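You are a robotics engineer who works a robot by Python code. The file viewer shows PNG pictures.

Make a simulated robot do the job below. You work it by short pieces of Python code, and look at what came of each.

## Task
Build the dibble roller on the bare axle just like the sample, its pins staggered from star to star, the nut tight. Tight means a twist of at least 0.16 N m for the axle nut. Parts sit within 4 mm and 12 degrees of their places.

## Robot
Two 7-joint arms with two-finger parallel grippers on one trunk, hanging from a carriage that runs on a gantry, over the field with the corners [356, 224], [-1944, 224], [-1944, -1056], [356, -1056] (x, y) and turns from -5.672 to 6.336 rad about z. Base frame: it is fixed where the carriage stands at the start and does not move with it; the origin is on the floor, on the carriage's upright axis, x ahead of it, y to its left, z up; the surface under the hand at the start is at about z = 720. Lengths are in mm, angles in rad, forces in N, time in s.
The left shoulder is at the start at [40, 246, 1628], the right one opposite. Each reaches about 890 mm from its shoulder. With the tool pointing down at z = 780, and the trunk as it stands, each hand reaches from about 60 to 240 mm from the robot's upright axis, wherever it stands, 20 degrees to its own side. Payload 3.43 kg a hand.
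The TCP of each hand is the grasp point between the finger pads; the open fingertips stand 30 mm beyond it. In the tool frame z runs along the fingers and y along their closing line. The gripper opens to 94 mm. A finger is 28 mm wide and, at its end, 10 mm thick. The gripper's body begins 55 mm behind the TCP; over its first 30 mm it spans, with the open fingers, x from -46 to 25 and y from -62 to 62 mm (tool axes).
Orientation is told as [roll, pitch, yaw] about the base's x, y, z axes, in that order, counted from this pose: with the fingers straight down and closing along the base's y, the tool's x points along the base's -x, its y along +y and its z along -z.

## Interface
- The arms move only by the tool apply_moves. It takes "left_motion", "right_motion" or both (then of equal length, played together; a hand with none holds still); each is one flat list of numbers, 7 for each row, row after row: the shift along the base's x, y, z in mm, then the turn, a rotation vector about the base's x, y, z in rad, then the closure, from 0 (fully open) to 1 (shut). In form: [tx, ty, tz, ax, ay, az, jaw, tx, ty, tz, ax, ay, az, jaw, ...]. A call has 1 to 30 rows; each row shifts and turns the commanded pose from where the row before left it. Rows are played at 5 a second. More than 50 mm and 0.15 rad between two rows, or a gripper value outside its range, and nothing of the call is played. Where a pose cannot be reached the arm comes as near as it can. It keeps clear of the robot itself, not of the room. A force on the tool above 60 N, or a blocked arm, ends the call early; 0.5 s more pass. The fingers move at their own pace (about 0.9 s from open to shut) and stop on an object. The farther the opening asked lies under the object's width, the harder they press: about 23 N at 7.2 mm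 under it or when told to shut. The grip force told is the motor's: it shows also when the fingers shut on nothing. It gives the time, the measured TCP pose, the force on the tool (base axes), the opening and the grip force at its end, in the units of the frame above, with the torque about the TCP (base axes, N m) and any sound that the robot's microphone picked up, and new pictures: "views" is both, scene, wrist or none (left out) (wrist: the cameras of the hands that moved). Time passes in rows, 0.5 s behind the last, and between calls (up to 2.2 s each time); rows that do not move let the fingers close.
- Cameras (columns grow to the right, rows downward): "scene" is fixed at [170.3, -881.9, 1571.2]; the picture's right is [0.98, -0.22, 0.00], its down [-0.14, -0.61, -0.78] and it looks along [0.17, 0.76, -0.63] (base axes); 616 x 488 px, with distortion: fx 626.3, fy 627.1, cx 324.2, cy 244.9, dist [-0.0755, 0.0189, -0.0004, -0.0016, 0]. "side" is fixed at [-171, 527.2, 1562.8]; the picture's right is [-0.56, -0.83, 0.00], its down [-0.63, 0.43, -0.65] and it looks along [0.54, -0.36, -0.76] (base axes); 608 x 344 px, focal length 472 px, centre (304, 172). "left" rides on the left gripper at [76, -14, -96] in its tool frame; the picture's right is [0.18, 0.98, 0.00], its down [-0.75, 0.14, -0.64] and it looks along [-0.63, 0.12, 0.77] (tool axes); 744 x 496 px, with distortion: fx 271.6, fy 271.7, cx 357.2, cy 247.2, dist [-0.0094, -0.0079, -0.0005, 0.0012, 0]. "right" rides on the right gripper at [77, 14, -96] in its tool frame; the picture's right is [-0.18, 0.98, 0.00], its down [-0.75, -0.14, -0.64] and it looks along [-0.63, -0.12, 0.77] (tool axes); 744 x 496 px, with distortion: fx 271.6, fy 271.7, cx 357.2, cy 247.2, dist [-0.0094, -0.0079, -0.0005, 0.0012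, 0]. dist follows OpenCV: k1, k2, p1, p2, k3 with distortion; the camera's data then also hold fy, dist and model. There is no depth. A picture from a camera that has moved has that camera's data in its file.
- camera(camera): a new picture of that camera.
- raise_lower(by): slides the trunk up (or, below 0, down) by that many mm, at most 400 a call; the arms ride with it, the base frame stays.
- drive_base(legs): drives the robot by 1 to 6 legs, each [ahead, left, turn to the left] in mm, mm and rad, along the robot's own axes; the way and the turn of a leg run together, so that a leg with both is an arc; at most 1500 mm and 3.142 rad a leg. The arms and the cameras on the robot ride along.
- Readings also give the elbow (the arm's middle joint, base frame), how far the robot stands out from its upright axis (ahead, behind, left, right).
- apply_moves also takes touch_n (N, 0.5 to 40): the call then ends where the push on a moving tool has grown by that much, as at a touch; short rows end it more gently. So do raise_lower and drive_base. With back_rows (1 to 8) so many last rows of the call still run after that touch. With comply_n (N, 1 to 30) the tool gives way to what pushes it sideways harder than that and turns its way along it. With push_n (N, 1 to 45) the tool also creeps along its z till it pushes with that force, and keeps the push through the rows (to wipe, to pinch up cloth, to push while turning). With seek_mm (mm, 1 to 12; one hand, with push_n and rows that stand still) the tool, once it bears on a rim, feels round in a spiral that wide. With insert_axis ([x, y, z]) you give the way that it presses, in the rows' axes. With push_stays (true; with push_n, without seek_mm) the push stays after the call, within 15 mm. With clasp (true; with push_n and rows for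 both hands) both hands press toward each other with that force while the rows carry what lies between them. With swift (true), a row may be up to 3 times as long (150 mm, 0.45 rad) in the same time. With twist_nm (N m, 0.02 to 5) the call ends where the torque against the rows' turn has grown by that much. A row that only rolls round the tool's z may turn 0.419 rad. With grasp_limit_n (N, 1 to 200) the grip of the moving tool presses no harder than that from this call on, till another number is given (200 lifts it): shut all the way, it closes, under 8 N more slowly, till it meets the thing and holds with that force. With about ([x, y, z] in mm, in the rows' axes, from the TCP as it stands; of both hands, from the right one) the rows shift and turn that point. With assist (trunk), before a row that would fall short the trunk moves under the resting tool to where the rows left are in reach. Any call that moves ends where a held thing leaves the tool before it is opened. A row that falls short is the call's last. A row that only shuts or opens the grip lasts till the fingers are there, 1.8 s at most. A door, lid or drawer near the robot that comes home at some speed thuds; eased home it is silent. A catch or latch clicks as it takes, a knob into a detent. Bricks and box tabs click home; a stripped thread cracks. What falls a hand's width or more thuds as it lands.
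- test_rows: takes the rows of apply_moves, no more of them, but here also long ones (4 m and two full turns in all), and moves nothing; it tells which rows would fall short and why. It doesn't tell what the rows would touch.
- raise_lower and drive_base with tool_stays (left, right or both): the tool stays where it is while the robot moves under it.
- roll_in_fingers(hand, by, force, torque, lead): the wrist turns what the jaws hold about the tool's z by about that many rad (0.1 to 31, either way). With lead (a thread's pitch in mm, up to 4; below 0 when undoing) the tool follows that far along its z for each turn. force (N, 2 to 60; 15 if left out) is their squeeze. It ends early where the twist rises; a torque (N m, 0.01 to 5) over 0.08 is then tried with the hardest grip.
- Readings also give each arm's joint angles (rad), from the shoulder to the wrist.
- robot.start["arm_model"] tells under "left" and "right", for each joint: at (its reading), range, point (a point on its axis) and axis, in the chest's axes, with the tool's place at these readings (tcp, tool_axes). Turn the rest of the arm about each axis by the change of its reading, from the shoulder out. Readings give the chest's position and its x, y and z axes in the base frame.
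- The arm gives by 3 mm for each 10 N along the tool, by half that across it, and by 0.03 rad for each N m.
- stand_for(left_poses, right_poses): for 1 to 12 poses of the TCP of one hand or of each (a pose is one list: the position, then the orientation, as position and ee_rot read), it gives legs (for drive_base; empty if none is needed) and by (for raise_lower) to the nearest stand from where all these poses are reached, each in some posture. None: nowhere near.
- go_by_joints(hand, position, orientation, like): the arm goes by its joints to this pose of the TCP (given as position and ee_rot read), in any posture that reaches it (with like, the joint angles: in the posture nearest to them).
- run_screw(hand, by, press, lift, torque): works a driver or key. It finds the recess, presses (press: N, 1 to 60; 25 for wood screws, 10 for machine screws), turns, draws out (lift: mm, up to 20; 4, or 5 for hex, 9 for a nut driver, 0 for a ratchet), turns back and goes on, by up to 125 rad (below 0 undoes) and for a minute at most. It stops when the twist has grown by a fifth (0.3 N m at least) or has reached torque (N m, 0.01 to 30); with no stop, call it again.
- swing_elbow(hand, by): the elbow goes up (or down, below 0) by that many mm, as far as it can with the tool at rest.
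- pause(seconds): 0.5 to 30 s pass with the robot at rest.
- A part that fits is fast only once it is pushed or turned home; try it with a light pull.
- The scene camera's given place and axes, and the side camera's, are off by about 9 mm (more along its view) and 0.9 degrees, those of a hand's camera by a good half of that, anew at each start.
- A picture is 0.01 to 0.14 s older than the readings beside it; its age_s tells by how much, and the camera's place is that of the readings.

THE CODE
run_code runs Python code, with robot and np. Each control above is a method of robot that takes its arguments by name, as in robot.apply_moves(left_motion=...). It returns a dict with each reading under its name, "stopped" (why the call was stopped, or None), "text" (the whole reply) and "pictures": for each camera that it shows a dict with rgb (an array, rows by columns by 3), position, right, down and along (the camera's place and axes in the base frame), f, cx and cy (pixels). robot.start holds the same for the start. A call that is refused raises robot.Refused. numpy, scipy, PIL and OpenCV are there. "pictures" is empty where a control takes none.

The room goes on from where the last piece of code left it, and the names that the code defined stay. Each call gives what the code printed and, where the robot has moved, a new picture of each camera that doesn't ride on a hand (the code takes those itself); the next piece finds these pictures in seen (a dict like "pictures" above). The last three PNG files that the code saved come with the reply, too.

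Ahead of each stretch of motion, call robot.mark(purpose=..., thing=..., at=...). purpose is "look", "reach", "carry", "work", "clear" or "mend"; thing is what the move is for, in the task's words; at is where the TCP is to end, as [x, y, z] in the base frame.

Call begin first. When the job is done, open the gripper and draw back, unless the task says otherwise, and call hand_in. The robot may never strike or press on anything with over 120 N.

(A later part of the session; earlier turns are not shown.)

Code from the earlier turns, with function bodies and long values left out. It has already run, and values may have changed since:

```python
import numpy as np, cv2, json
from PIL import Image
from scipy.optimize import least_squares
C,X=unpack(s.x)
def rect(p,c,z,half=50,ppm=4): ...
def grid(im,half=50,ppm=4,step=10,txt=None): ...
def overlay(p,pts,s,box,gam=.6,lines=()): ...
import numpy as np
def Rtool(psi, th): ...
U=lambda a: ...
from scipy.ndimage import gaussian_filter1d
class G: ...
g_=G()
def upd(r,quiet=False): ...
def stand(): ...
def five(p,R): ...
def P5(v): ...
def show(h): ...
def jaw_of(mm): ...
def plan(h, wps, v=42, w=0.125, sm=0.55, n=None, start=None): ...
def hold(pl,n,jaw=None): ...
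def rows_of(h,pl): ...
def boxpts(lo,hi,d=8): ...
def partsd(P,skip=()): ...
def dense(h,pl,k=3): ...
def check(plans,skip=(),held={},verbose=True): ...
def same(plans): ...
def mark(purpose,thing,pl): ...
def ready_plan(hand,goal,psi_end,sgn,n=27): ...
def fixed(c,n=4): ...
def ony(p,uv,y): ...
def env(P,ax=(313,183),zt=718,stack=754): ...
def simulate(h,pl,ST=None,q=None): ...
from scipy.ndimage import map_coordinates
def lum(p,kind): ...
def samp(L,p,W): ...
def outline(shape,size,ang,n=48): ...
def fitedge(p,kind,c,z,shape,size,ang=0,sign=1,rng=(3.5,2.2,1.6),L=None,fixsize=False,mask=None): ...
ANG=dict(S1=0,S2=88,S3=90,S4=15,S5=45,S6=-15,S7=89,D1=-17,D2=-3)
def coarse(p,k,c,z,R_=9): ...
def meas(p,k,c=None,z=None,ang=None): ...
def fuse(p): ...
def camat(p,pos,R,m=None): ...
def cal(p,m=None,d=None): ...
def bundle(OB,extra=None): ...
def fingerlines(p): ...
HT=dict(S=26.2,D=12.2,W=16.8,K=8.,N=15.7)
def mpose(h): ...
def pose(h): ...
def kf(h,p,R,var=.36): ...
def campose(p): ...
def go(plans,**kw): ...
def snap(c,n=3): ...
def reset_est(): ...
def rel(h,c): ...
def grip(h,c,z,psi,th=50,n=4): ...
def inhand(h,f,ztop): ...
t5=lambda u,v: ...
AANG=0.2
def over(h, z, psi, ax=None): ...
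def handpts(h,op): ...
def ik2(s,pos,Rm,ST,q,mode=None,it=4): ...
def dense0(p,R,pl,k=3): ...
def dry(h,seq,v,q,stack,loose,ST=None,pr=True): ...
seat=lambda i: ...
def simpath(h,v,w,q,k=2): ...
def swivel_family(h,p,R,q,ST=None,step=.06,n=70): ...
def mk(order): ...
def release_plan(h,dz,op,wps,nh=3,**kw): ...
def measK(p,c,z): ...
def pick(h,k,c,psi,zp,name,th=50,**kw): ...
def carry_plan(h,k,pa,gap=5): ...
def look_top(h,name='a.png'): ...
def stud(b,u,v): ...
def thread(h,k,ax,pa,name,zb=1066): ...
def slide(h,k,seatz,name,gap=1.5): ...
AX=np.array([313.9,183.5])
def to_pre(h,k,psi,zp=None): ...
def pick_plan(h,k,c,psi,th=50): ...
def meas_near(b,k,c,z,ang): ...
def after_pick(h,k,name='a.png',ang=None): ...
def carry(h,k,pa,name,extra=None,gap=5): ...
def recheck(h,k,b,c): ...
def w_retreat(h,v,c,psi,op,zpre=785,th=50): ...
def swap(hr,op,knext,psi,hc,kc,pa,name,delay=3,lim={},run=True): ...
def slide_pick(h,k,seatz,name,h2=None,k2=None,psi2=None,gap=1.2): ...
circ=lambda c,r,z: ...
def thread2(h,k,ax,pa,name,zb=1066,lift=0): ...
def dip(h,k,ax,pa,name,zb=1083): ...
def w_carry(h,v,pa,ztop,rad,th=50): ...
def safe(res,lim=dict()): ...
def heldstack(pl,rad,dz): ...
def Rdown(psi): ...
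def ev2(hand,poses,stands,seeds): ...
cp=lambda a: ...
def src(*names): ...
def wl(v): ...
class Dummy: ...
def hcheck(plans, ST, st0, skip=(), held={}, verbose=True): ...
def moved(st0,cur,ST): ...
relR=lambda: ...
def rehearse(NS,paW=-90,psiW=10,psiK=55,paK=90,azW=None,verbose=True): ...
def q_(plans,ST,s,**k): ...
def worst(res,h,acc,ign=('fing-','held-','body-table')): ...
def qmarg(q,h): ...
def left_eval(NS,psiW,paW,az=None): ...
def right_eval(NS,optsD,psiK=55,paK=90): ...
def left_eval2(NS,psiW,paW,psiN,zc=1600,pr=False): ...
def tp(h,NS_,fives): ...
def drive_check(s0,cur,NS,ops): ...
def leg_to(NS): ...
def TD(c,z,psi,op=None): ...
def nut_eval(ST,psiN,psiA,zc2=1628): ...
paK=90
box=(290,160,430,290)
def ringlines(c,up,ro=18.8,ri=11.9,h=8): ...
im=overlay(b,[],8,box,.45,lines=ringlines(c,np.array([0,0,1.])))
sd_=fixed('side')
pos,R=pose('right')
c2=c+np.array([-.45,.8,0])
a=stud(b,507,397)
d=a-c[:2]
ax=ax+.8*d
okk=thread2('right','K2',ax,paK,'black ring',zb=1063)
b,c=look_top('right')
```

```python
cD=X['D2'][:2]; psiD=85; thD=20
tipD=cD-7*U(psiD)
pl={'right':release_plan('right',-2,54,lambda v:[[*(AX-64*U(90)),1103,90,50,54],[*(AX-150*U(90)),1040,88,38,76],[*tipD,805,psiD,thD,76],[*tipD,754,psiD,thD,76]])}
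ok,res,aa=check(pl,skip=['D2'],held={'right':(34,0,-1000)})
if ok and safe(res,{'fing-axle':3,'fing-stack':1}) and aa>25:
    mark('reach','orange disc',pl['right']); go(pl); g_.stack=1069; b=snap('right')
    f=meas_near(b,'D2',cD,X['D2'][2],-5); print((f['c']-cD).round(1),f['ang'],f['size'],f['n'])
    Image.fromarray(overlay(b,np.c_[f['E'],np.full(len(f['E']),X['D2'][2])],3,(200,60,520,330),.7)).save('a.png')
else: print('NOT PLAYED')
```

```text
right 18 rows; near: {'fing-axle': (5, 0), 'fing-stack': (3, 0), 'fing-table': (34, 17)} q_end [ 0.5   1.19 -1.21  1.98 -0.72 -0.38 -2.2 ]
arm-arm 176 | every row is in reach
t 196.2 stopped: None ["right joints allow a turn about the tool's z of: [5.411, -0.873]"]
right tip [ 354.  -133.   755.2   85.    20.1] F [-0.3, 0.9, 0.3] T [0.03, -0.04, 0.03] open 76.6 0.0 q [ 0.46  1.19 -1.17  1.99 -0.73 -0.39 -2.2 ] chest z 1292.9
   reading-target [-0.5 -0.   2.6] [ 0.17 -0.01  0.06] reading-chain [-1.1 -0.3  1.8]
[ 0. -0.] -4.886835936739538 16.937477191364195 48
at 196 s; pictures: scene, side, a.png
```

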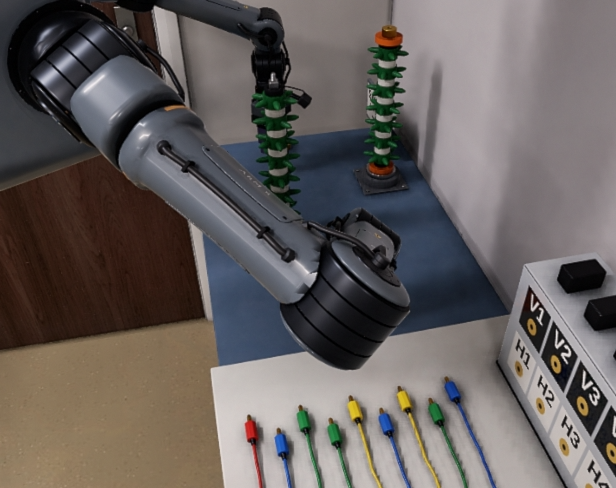

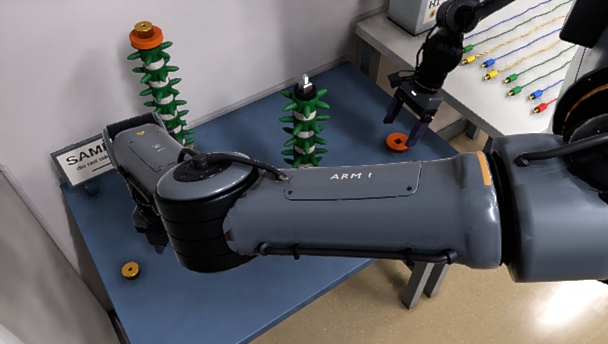

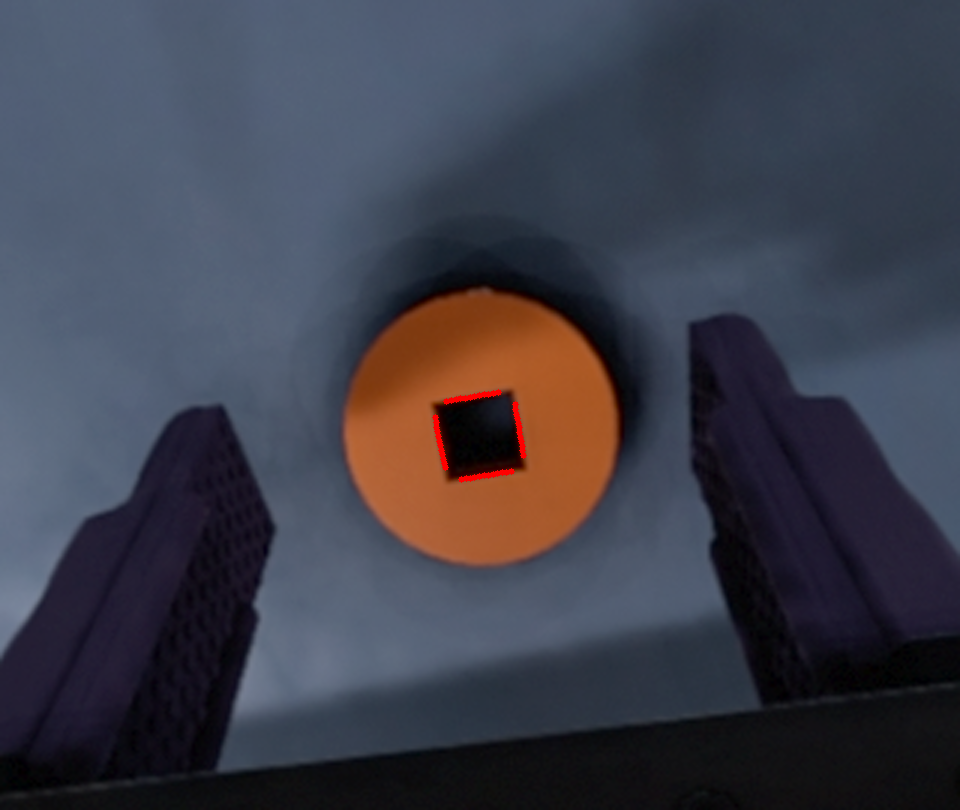

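```python
ANG['D2']=f['ang']; tipD=f['c']-7*U(psiD)
pp=plan('right',[[*tipD,733,psiD,thD],[*tipD,721.8,psiD,thD]],v=20,sm=0,n=3); pp=pp+hold(pp,3,1.)
ok,res,aa=check({'right':pp},skip=['D2'],held={'right':(57,0,-1000)}); assert ok
mark('reach','orange disc',pp); go({'right':pp}); f=after_pick('right','D2')
```

```text
right 6 rows; near: {'body-white': (32, 5), 'fing-table': (2, 5)} q_end [ 0.43  1.13 -1.2   1.89 -0.66 -0.38 -2.28]
arm-arm 362 | every row is in reach
t 198.9 stopped: None ["right joints allow a turn about the tool's z of: [5.76, -0.698]"]
right tip [ 354.6 -133.6  721.7   85.1   20. ] F [0.0, 0.5, -0.1] T [0.0, 0.0, 0.04] open 56.3 22.6 q [ 0.43  1.13 -1.2   1.88 -0.66 -0.38 -2.28] chest z 1292.9
   reading-target [ 1.1 -2.  -0.5] [-0.17  0.07  0.19] reading-chain [ 0.4 -1.7  0.6]
D2 rel [1.99 0.14] ang -6.39 size 17.29 19
in hand {'c': array([-8.62, -0.15, 20.99]), 'up': array([ 0.34, -0.  , -0.94]), 'da': np.float64(-91.44120118437239), 'top': np.float64(10.303093924383802)}
at 199 s; pictures: scene, side, a.png
```

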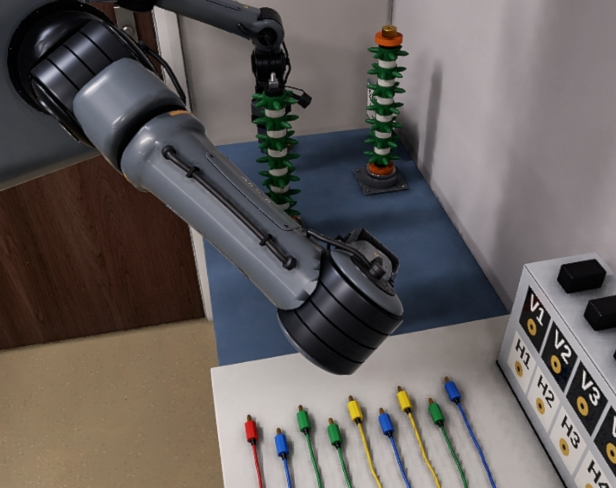

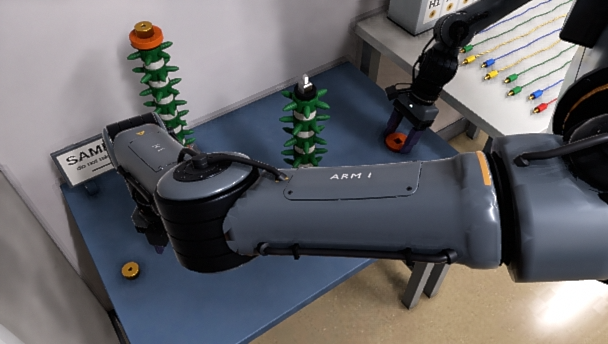

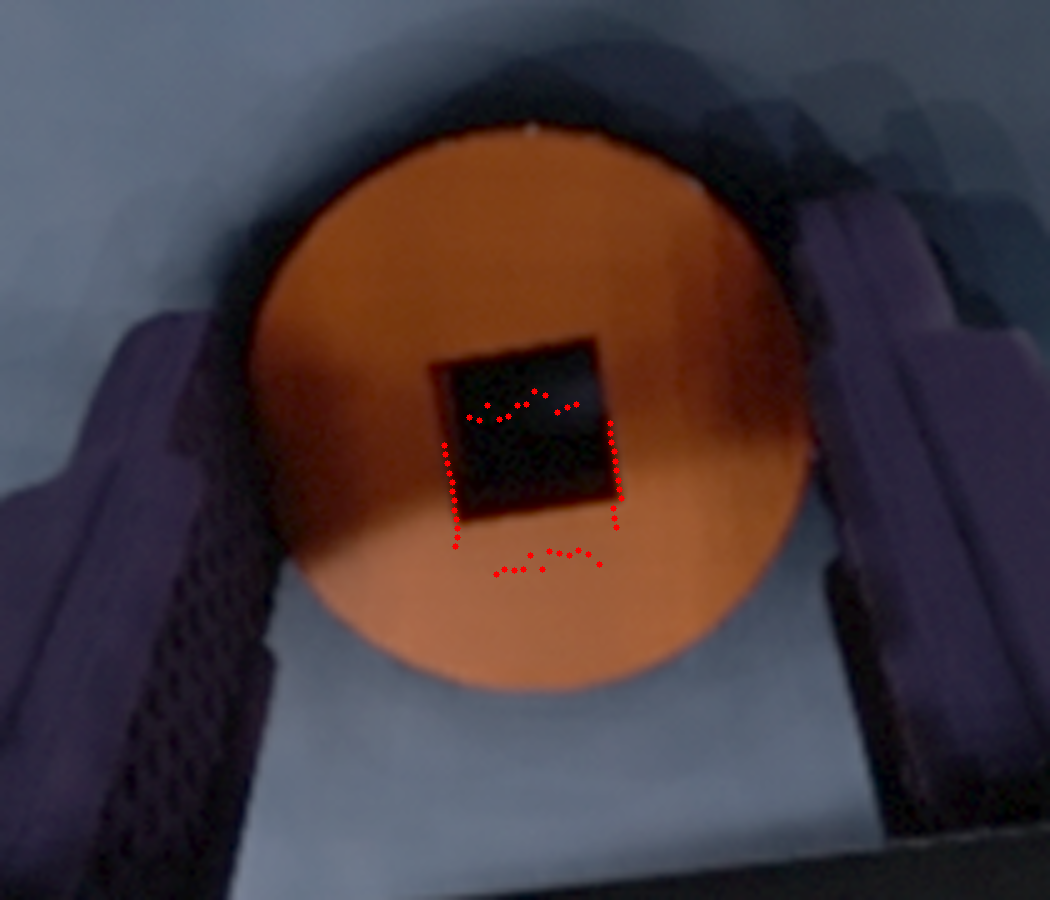

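```python
b=snap('right'); f=meas_near(b,'D2',cD,X['D2'][2],-5); print(rel('right',f['c']),f['ang'],f['size'],f['n']); inhand('right',f,X['D2'][2])
Image.fromarray(overlay(b,np.c_[f['E'],np.full(len(f['E']),X['D2'][2])],4,(250,130,460,310),.6)).save('b.png')
g_.th=20; H=g_.held['right']; dzD=HT['D']-H['top']; paD=AANG-H['da']; print(paD,dzD)
o=over('right',1095.3+5+dzD,paD); v=five(*pose('right'))
pp=plan('right',[[*v[:2],790,v[3],20],[*(AX-150*U(85)),1030,88,20],[*(AX-75*U(90)),o[2]+10,paD,20],[*(AX-35*U(90)),o[2]+10,paD,20],o])
ok,res,aa=check({'right':pp},held={'right':(57,29,dzD)}); print(heldstack(pp,29,dzD))
Q=simulate('right',dense('right',pp)); print(np.array([q for q,e in Q])[::6].round(2))
```

```text
[7.7  0.06] -5.028195653884419 17.257544437911953 48
in hand {'c': array([-3.25, -0.06, 22.94]), 'up': array([ 0.34, -0.  , -0.94]), 'da': np.float64(-90.07826660405938), 'top': np.float64(10.303093924383802)}
90.27826660405938 1.8969060756161973
right 15 rows; near: {'body-white': (33, 0), 'fing-axle': (19, 14), 'fing-stack': (33, 14), 'fing-table': (8, 0), 'held-axle': (3, 14)} q_end [ 1.69  0.37 -1.4   1.92 -1.41  0.03 -1.12]
arm-arm 172 | every row is in reach
69.43297868475793
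[[ 0.44  1.14 -1.19  1.9  -0.68 -0.38 -2.27]
 [ 0.51  1.22 -1.14  2.07 -0.83 -0.39 -2.11]
 [ 0.65  1.16 -1.08  2.22 -1.08 -0.42 -1.85]
 [ 0.83  1.02 -1.05  2.32 -1.36 -0.39 -1.54]
 [ 1.21  0.88 -1.24  2.37 -1.44 -0.24 -1.25]
 [ 1.5   0.73 -1.34  2.32 -1.44 -0.07 -1.08]
 [ 1.67  0.57 -1.36  2.15 -1.44  0.05 -1.08]
 [ 1.69  0.39 -1.4   1.94 -1.42  0.03 -1.12]]
at 199 s; pictures: scene, side, b.png
```

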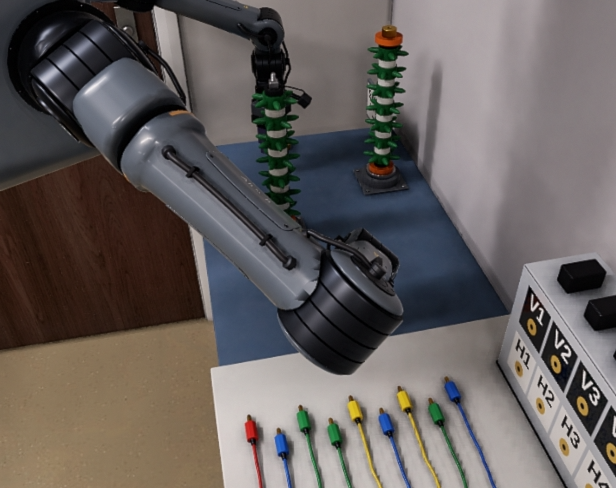

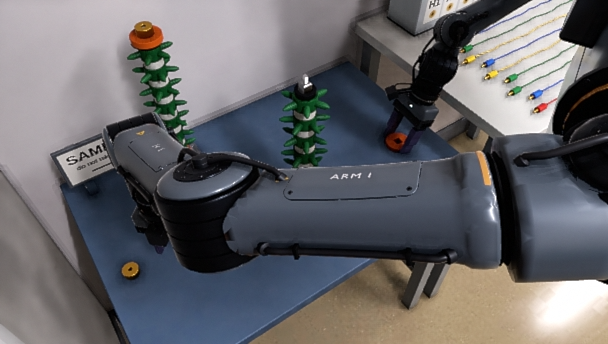

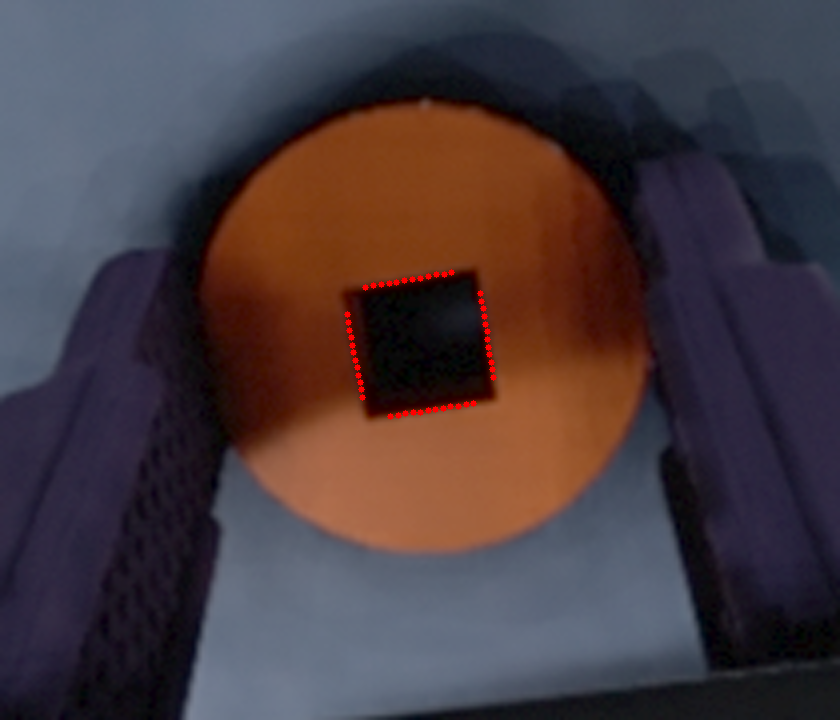

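```python
o=over('right',1095.3+7+dzD,paD)
pp=plan('right',[[*v[:2],790,v[3],20],[*(AX-140*U(85)),1020,88,20],[*(AX-80*U(90)),o[2]+12,paD,20],[*(AX-35*U(90)),o[2]+12,paD,20],o],v=35)
ok,res,aa=check({'right':pp},held={'right':(57,29,dzD)}); print(heldstack(pp,29,dzD))
assert ok and safe(res,{'fing-axle':3}) and aa>25
mark('carry','orange disc',pp); go({'right':pp}); b,c=look_top('right')
```

```text
right 17 rows; near: {'body-white': (33, 0), 'fing-axle': (20, 16), 'fing-table': (7, 0), 'held-axle': (5, 16)} q_end [ 1.7   0.37 -1.41  1.92 -1.41  0.03 -1.12]
arm-arm 172 | every row is in reach
46.783963906278544
t 202.8 stopped: None ["right joints allow a turn about the tool's z of: [4.014, -2.094]"]
right tip [ 313.6  173.4 1101.8   90.3   20.1] F [-0.6, 0.4, -0.7] T [-0.04, -0.05, -0.01] open 56.3 23.1 q [ 1.88  0.39 -1.64  1.96 -1.19  0.13 -1.06] chest z 1293.0
   reading-target [-0.4 -2.4 -2.4] [ 0.05  0.   -0.  ] reading-chain [0. 0. 0.]
part middle [ 312.66  181.51 1112.23] tip [ 312.75  173.83 1101.91   90.26   20.03]
at 203 s; pictures: scene, side, a.png
```

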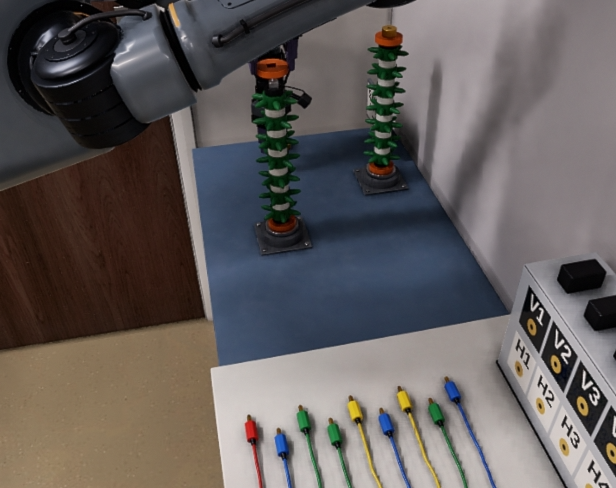

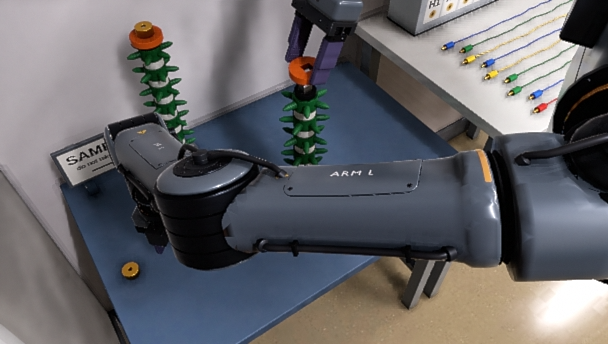

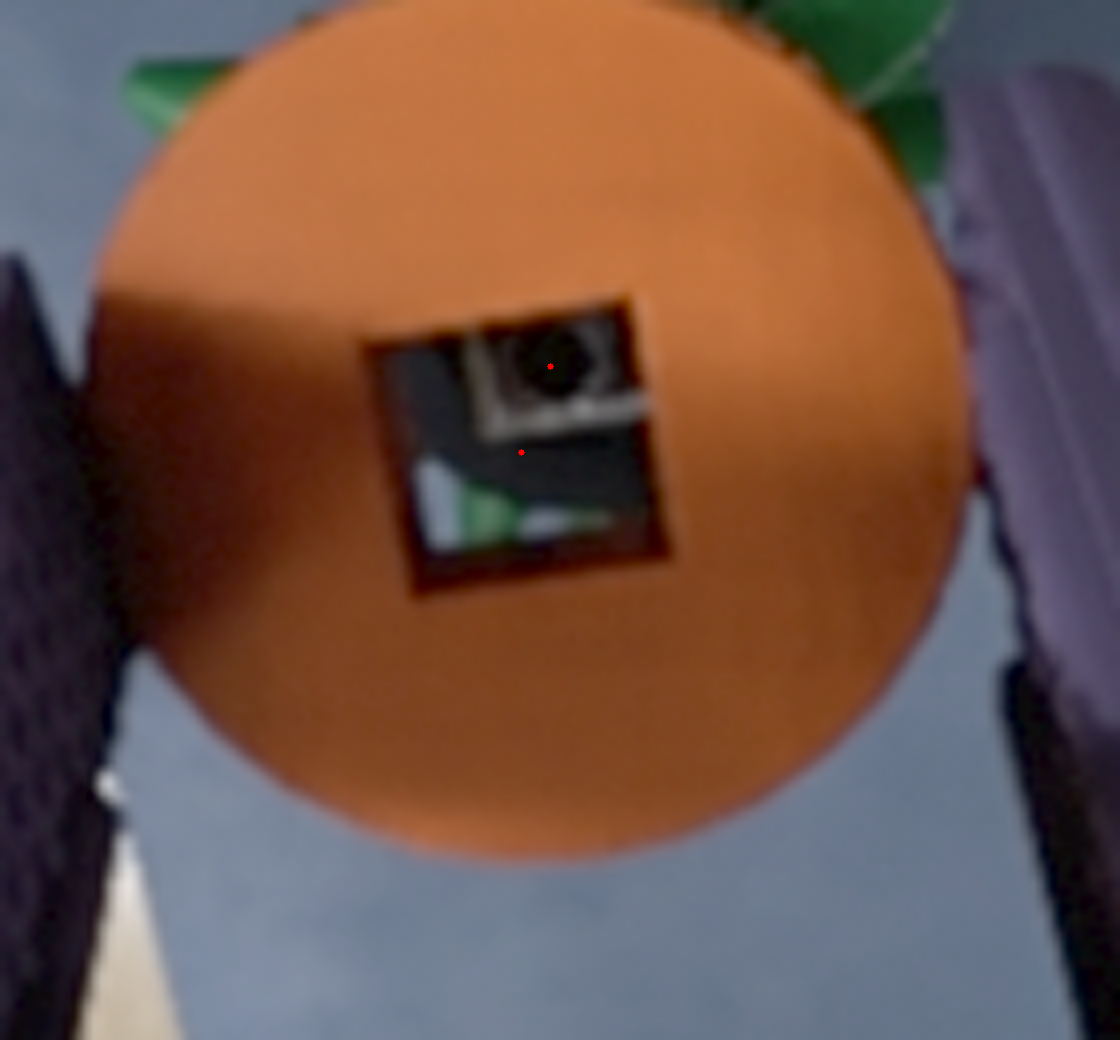

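```python
a=stud(b,551,361); ax=(a+AX)/2
b,c=dip('right','D2',ax,paD,'orange disc',zb=1084.5)
```

```text
axle seen at [314.02 183.81]
t 204.0 stopped: None ["right joints allow a turn about the tool's z of: [4.014, -2.094]"]
right tip [ 314.2  176.7 1086.7   90.3   20. ] F [0.3, -0.5, -0.3] T [0.0, 0.02, 0.01] open 56.3 22.7 q [ 1.86  0.38 -1.65  1.95 -1.18  0.1  -1.07] chest z 1293.0
   reading-target [0.5 2.  0.8] [0.05 0.11 0.04] reading-chain [-0.4  2.4  0.9]
part middle [ 314.22  184.87 1097.24] tip [ 314.31  177.19 1086.93   90.24   20.03]
at 204 s; pictures: scene, side, a.png
```

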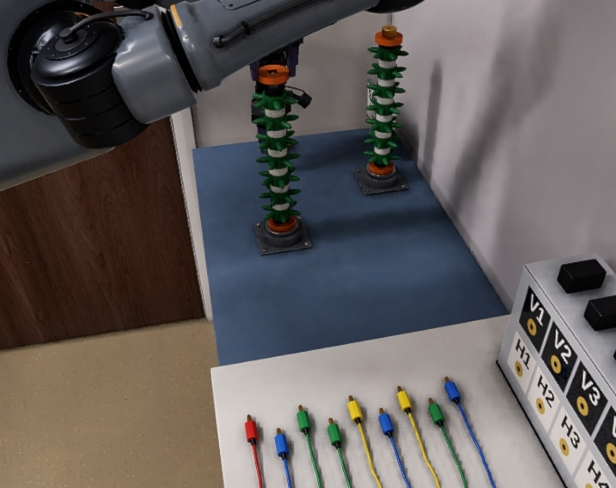

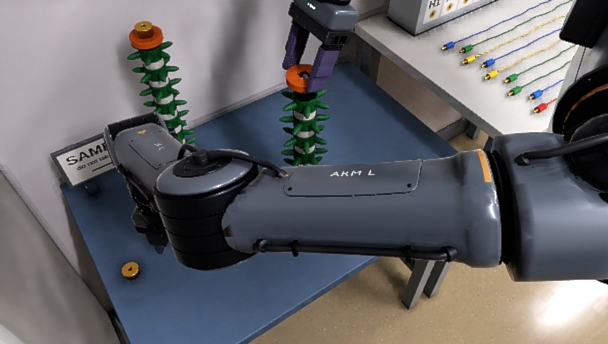

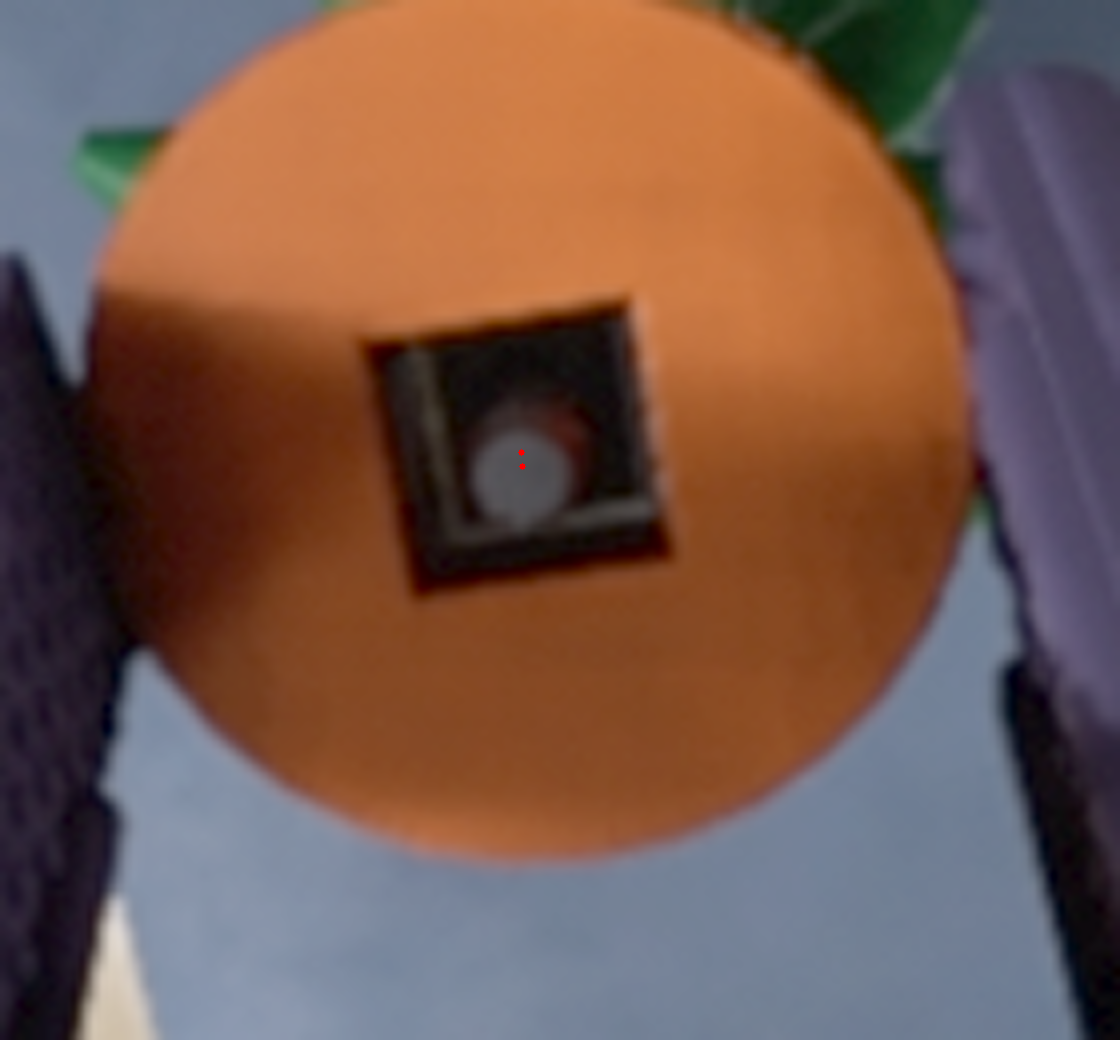

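```python
a=stud(b,521,476); d=a-c[:2]; print(d)
ax=ax+.65*d
v=five(*pose('right')); o=over('right',v[2],paD,ax); z0=v[2]-dzD
pp=[(*P5(np.r_[o[:2],z+dzD,o[3:]]),1.) for z in [z0,z0-2,1079,1075,1071.5,1069,1067,1065.5]]
mark('carry','orange disc',pp[:-2]); r=go({'right':pp},touch_n=7)
b,c=look_top('right'); print('bottom',c[2]-12.2)
```

```text
axle seen at [313.75 182.84]
[-0.47 -2.03]
t 205.9 stopped: None ["right joints allow a turn about the tool's z of: [4.014, -2.094]"]
right tip [ 313.7  174.6 1067.7   90.3   20. ] F [-1.0, -0.9, 5.8] T [0.0, 0.01, 0.01] open 56.3 23.1 q [ 1.83  0.39 -1.67  1.96 -1.16  0.06 -1.08] chest z 1293.1
   reading-target [-0.  -0.1  1.3] [0.05 0.11 0.04] reading-chain [-0.6  1.5  1.9]
part middle [ 313.79  182.42 1078.45] tip [ 313.88  174.73 1068.14   90.25   20.03]
bottom 1066.252675633879
at 206 s; pictures: scene, side, a.png
```

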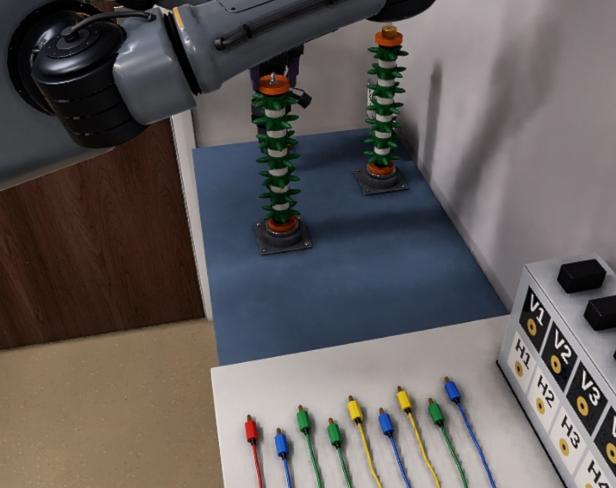

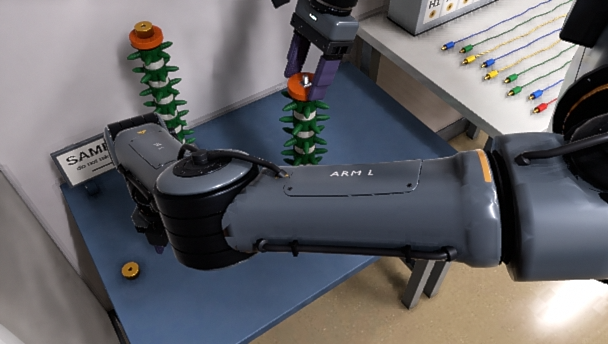

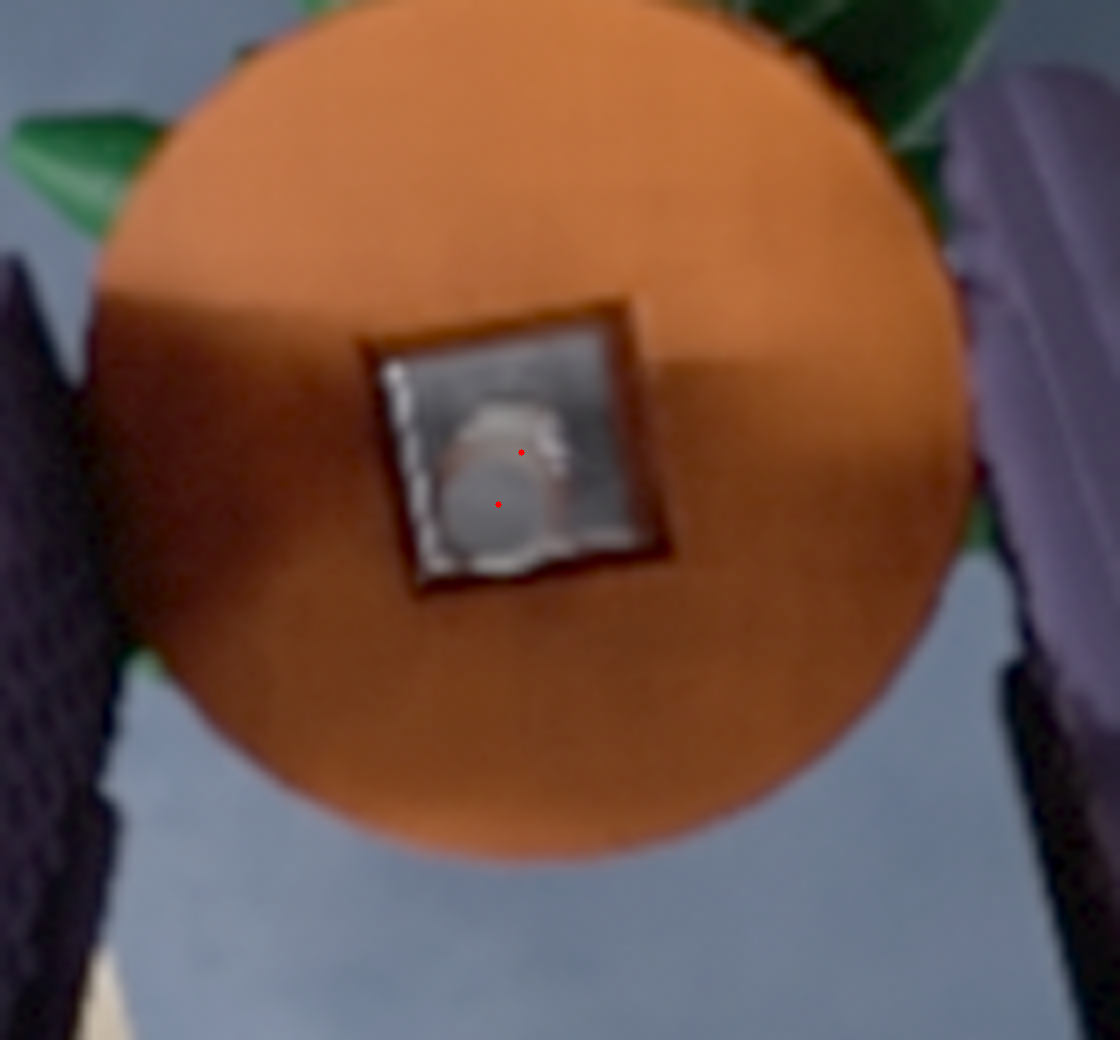

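```python
g_.stack=1069
pl={'right':release_plan('right',0,76,lambda v:[[*(v[:2]-12*U(90)),1110,90,20,76],[*(AX-110*U(95)),1105,92,35,76],[400,-90,1030,85,45,76]])}
ok,res,aa=check(pl,skip=['D2'],held={'right':(57,0,-1000)})
cur=stand(); NS3=(cur[0]+40,cur[1]+90,cur[2],cur[3])
s0={h:(*pose(h),np.array(g_.s[h+'_joint angles'])) for h in('left','right')}
_,s1_=q_(pl,cur,s0); g_.stack=1081
drive_check(s1_,cur,NS3,dict(left=51,right=76))
ST=(*NS3[:3],1628.); s=moved(s1_,cur,ST); r_,_=q_(lambda:{h:[(s[h][0],s[h][1],.5)] for h in s},ST,s); print({h:({k:v for k,(v,i) in r_[h].items() if v<80},five(*s[h][:2]).round(0)) for h in s})
```

```text
right 13 rows; near: {'fing-axle': (17, 0), 'fing-stack': (-1, 0)} q_end [ 1.58  1.61 -1.74  2.33 -0.71  0.15 -1.88]
arm-arm 170 | every row is in reach
0 {'left': ({}, array([334., 467., 779., -45.,   0.])), 'right': ({}, array([ 400.,  -90., 1030.,   85.,   45.]))}
0.25 {'left': ({'fing-parts': 47}, array([344., 489., 779., -45.,   0.])), 'right': ({}, array([ 410.,  -67., 1030.,   85.,   45.]))}
0.5 {'left': ({'fing-parts': 42}, array([354., 512., 779., -45.,   0.])), 'right': ({}, array([ 420.,  -45., 1030.,   85.,   45.]))}
0.75 {'left': ({'fing-parts': 42}, array([364., 534., 779., -45.,   0.])), 'right': ({}, array([ 430.,  -22., 1030.,   85.,   45.]))}
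1 {'left': ({'arm-wally': 49, 'fing-parts': 43}, array([374., 557., 779., -45.,   0.])), 'right': ({}, array([ 440.,    0., 1030.,   85.,   45.]))}
1.5 {'left': ({'arm-wally': 49, 'fing-parts': 43}, array([374., 557., 779., -45.,   0.])), 'right': ({}, array([ 440.,    0., 1030.,   85.,   45.]))}
{'left': ({'arm-wally': 50, 'body-wally': 61}, array([ 374.,  557., 1113.,  -45.,    0.])), 'right': ({}, array([ 440.,    0., 1365.,   85.,   45.]))}
at 206 s; pictures: scene, side
```

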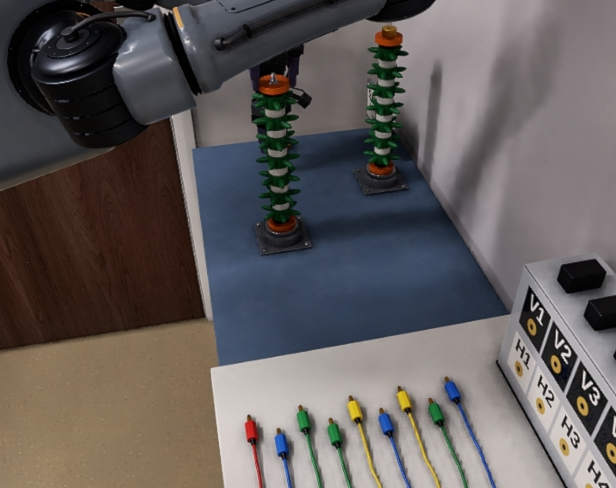

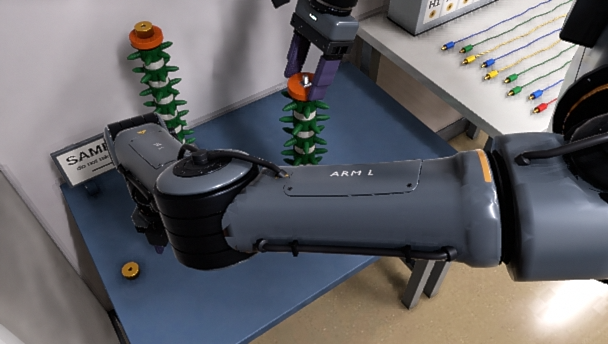

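```python
sc_=fixed('scene',8)
A=cv2.resize((255*(sc_['rgb'][55:260,240:320]/255.)**.7).astype(np.uint8),None,fx=6,fy=6,interpolation=cv2.INTER_LANCZOS4)
B=cv2.resize((255*(sc_['rgb'][15:200,350:420]/255.)**.7).astype(np.uint8),None,fx=6.65,fy=6.65,interpolation=cv2.INTER_LANCZOS4)
n=min(A.shape[0],B.shape[0]); Image.fromarray(np.hstack([A[:n],B[:n]])).save('a.png')
```

```text
at 206 s; pictures: a.png
```

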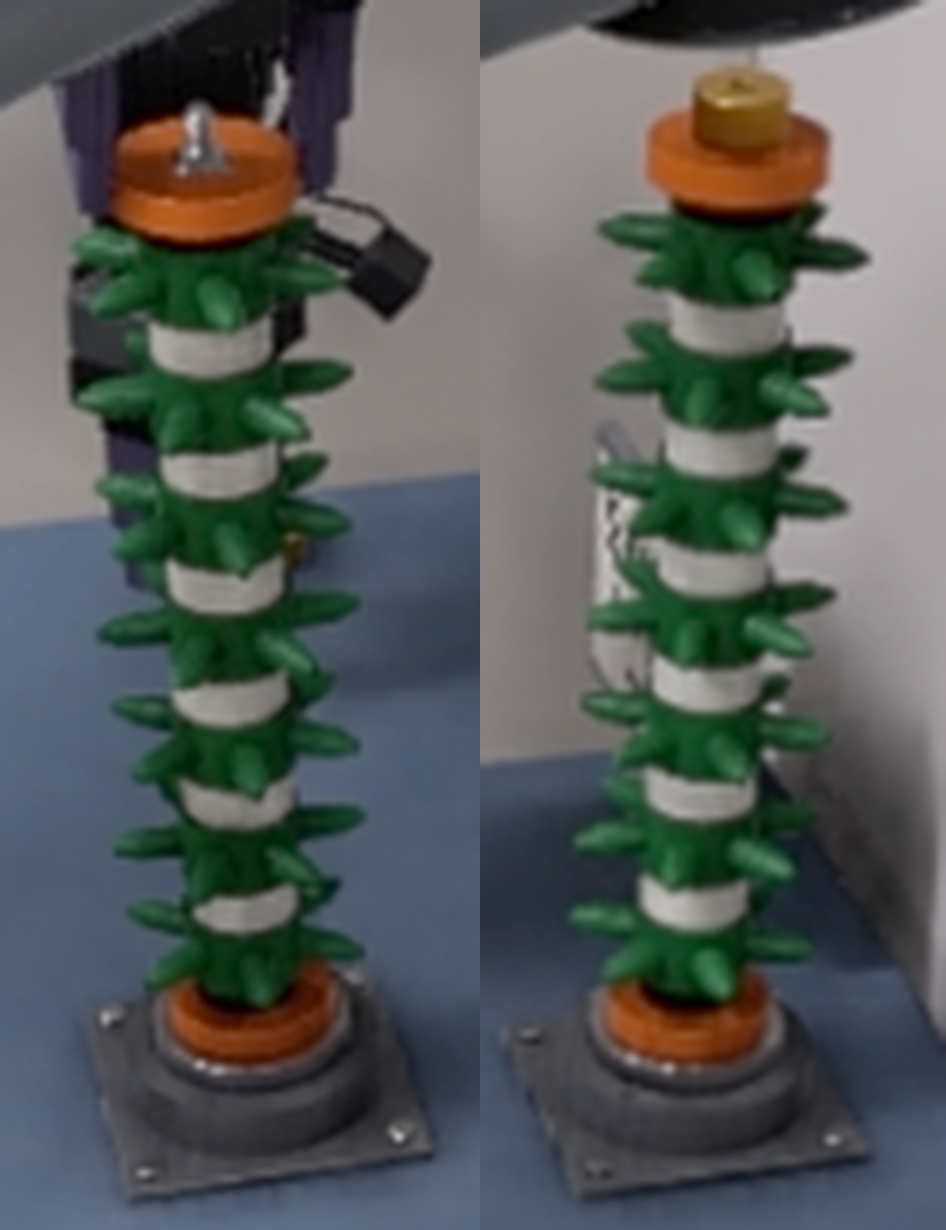

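```python
mark('clear','orange disc',pl['right']); r=go(pl); assert r['stopped'] is None
g_.held['right']=None
robot.mark(purpose='reach',thing='axle nut',at=[384.,547.5,808.])
r=robot.drive_base(legs=[leg_to(NS3)]); upd(r); reset_est(); print(r['stopped'],stand()); show('left'); show('right')
b=snap('left')
Image.fromarray(overlay(b,[X['N']],4,(240,100,480,330),.7)).save('a.png')
```

```text
t 209.8 stopped: None ["right joints allow a turn about the tool's z of: [4.712, -1.047]"]
right tip [ 397.5  -87.7 1030.7   85.    45.1] F [0.2, 0.8, 0.2] T [0.04, 0.0, 0.03] open 75.8 0.1 q [ 1.55  1.62 -1.7   2.35 -0.71  0.14 -1.86] chest z 1290.8
   reading-target [-2.5  2.3  0.7] [ 0.09 -0.05 -0.04] reading-chain [0. 0. 0.]
t 211.4 stopped: None []
None (-29.7, 60.7, 0.449, 1290.4)
left tip [370.3 558.4 778.8 -45.    0.1] F [-0.5, -1.4, -0.2] T [-0.01, -0.03, -0.01] open 50.9 0.0 q [ 1.32  0.43 -1.87  0.95 -1.1   0.04 -2.25] chest z 1290.4
right tip [ 437.1    3.2 1030.3   85.    45. ] F [0.2, 0.3, 0.0] T [0.01, 0.0, -0.02] open 75.8 0.1 q [ 1.55  1.62 -1.7   2.35 -0.72  0.14 -1.86] chest z 1290.4
at 211 s; pictures: scene, side, a.png
```

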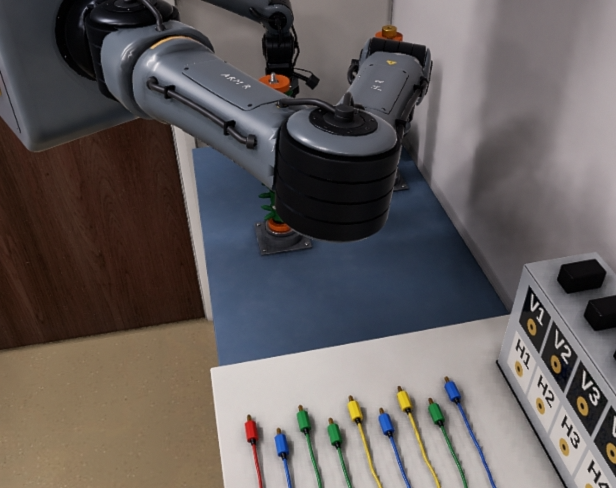

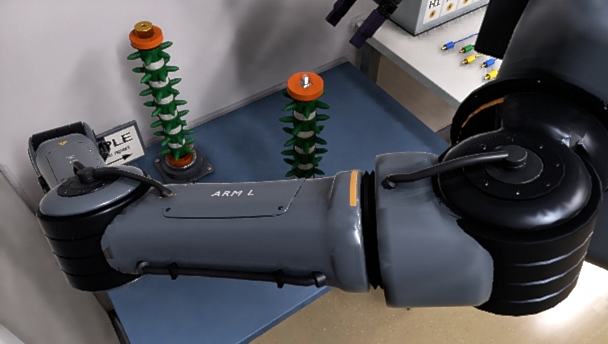

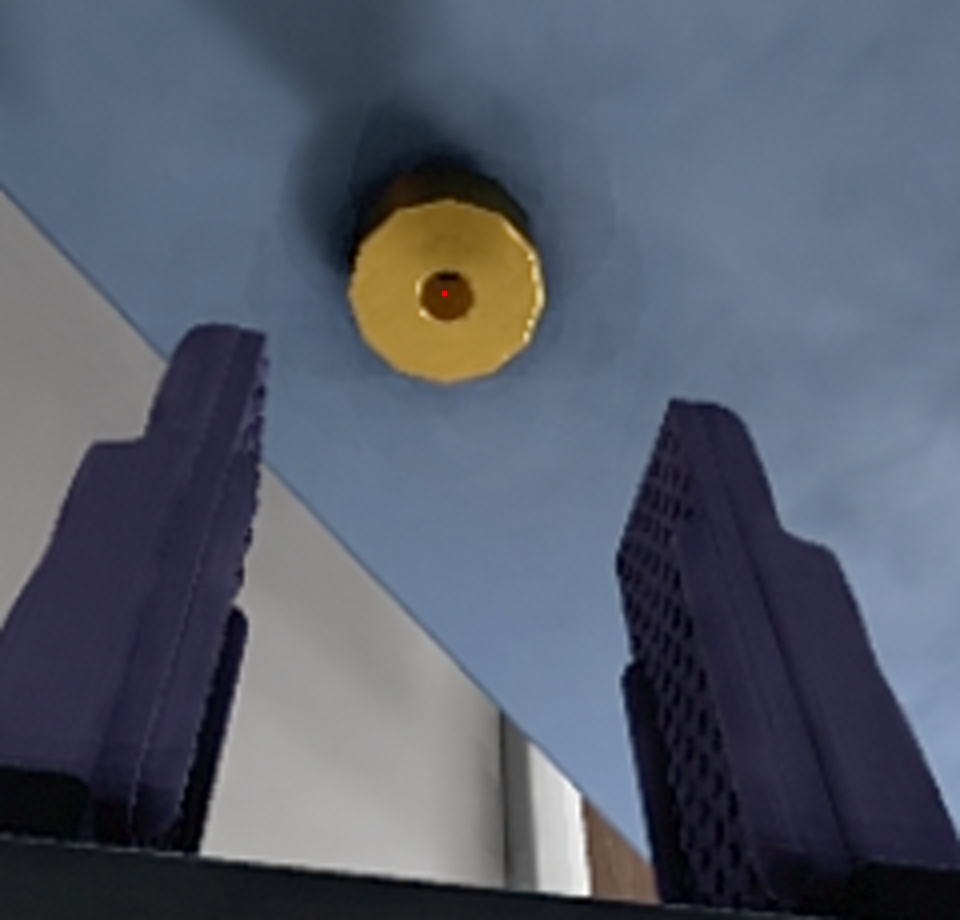

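```python
b=snap('left',6)
zN=735.4
im=rect(b,X['N'],zN,half=25,ppm=16)
Image.fromarray(grid(im,25,16,5)).save('a.png')
Lm=im[...,0].astype(np.float32)-im[...,2]
ang=np.radians(np.arange(0,360,2.)); rr=np.linspace(11,19,129)
P=np.array([[map_coordinates(Lm,[(25-rr*np.sin(t))*16-.5,(25+rr*np.cos(t))*16-.5],order=1)] for t in ang])[:,0]
gq=-gaussian_filter1d(P,3,axis=1,order=1); re=rr[gq.argmax(1)]; E=np.c_[re*np.cos(ang),re*np.sin(ang)]
def resid(x):
    d=E-x[:2]; t=np.arctan2(d[:,1],d[:,0]); r=np.hypot(*d.T); ph=(t-x[3]+np.pi/12)%(np.pi/6)-np.pi/12
    return r*np.cos(ph)-x[2]
best=min((least_squares(resid,[0,0,15,np.radians(a0)],loss='soft_l1',f_scale=.15) for a0 in range(0,30,5)),key=lambda s:s.cost)
print(best.x[:3],np.degrees(best.x[3])%30,np.std(resid(best.x)))
```

```text
[-0.42 -0.1  15.65] 8.585188485796241 0.16420170340390297
at 211 s; pictures: a.png
```

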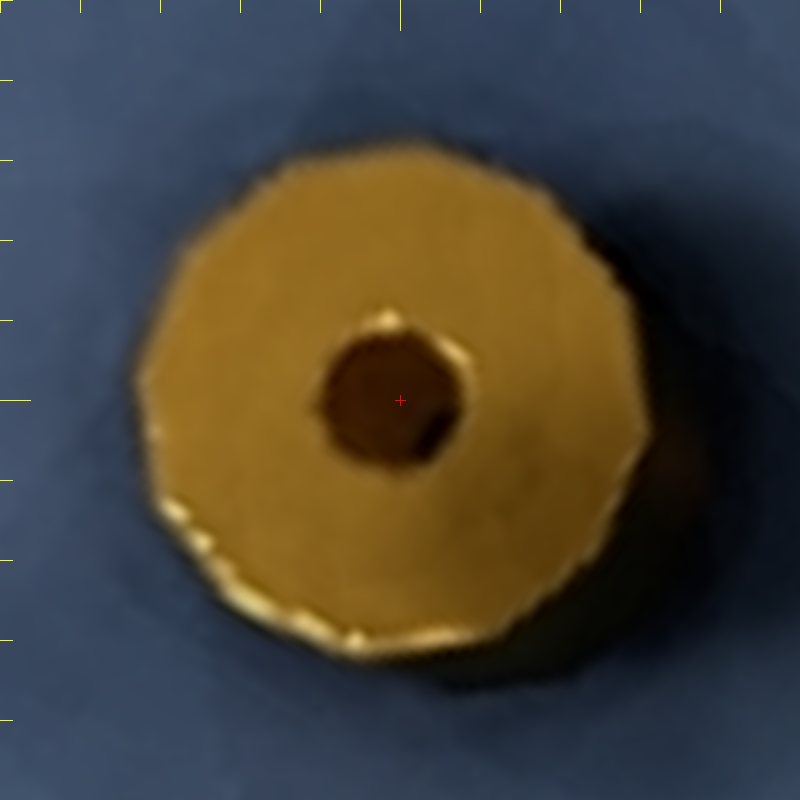

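```python
cN=X['N'][:2]+best.x[:2]; psiN=-51.4
def Pd(c,ztip,psi): return (np.r_[c[:2],ztip+30.],Rtool(psi,0))
pp=[(*Pd(cN,z,ps),jaw_of(48)) for z,ps in((760,-49),(744,psiN),(733,psiN),(726.5,psiN),(723.5,psiN))]
ok,res,aa=check({'left':pp},skip=['N']); assert ok
mark('reach','axle nut',pp); go({'left':pp})
def nutfit(b,c0,z,name='a.png',rng=(12,19),mask=None):
    im=rect(b,c0,z,half=25,ppm=16); Image.fromarray(grid(im,25,16,5)).save(name)
    Lm=im[...,0].astype(np.float32)-im[...,2]; ang=np.radians(np.arange(0,360,2.)); rr=np.linspace(*rng,129)
    if mask is not None: ang=ang[mask(np.degrees(ang))]
    P=np.array([map_coordinates(Lm,[(25-rr*np.sin(t))*16-.5,(25+rr*np.cos(t))*16-.5],order=1) for t in ang])
    re=rr[(-gaussian_filter1d(P,3,axis=1,order=1)).argmax(1)]; E=np.c_[re*np.cos(ang),re*np.sin(ang)]
    def resid(x):
        d=E-x[:2]; t=np.arctan2(d[:,1],d[:,0]); r=np.hypot(*d.T); ph=(t-x[3]+np.pi/12)%(np.pi/6)-np.pi/12
        return r*np.cos(ph)-x[2]
    s=min((least_squares(resid,[0,0,15.6,np.radians(a0)],loss='soft_l1',f_scale=.15) for a0 in range(0,30,5)),key=lambda s:s.cost)
    print('nut',(c0[:2]+s.x[:2]).round(2),'half flats',s.x[2].round(2),'flats at',round(np.degrees(s.x[3])%30,1),'rms',np.std(resid(s.x)).round(2)); return c0[:2]+s.x[:2]
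b=snap('left',6); pos,R=pose('left'); c=nutfit(b,pos,zN); print('in tool',R.T@(np.r_[c,zN]-pos))
```

```text
left 5 rows; near: {'fing-table': (4, 4)} q_end [ 1.23  0.32 -1.95  0.74 -1.    0.11 -2.4 ]
arm-arm 362 | every row is in reach
t 213.4 stopped: None ["left joints allow a turn about the tool's z of: [1.047, -6.283]"]
left tip [375.2 558.2 723.6 -51.5   0. ] F [0.0, 0.5, -0.5] T [-0.02, -0.02, 0.01] open 47.6 0.0 q [ 1.23  0.3  -1.95  0.71 -1.    0.13 -2.42] chest z 1291.1
   reading-target [ 0.9 -0.4  0.4] [-0.13 -0.03 -0.31] reading-chain [ 1.7 -1.2  0.6]
nut [382.87 548.42] half flats 15.72 flats at 8.4 rms 0.15
in tool [-1.68  0.01 18.31]
at 213 s; pictures: scene, side, a.png
```

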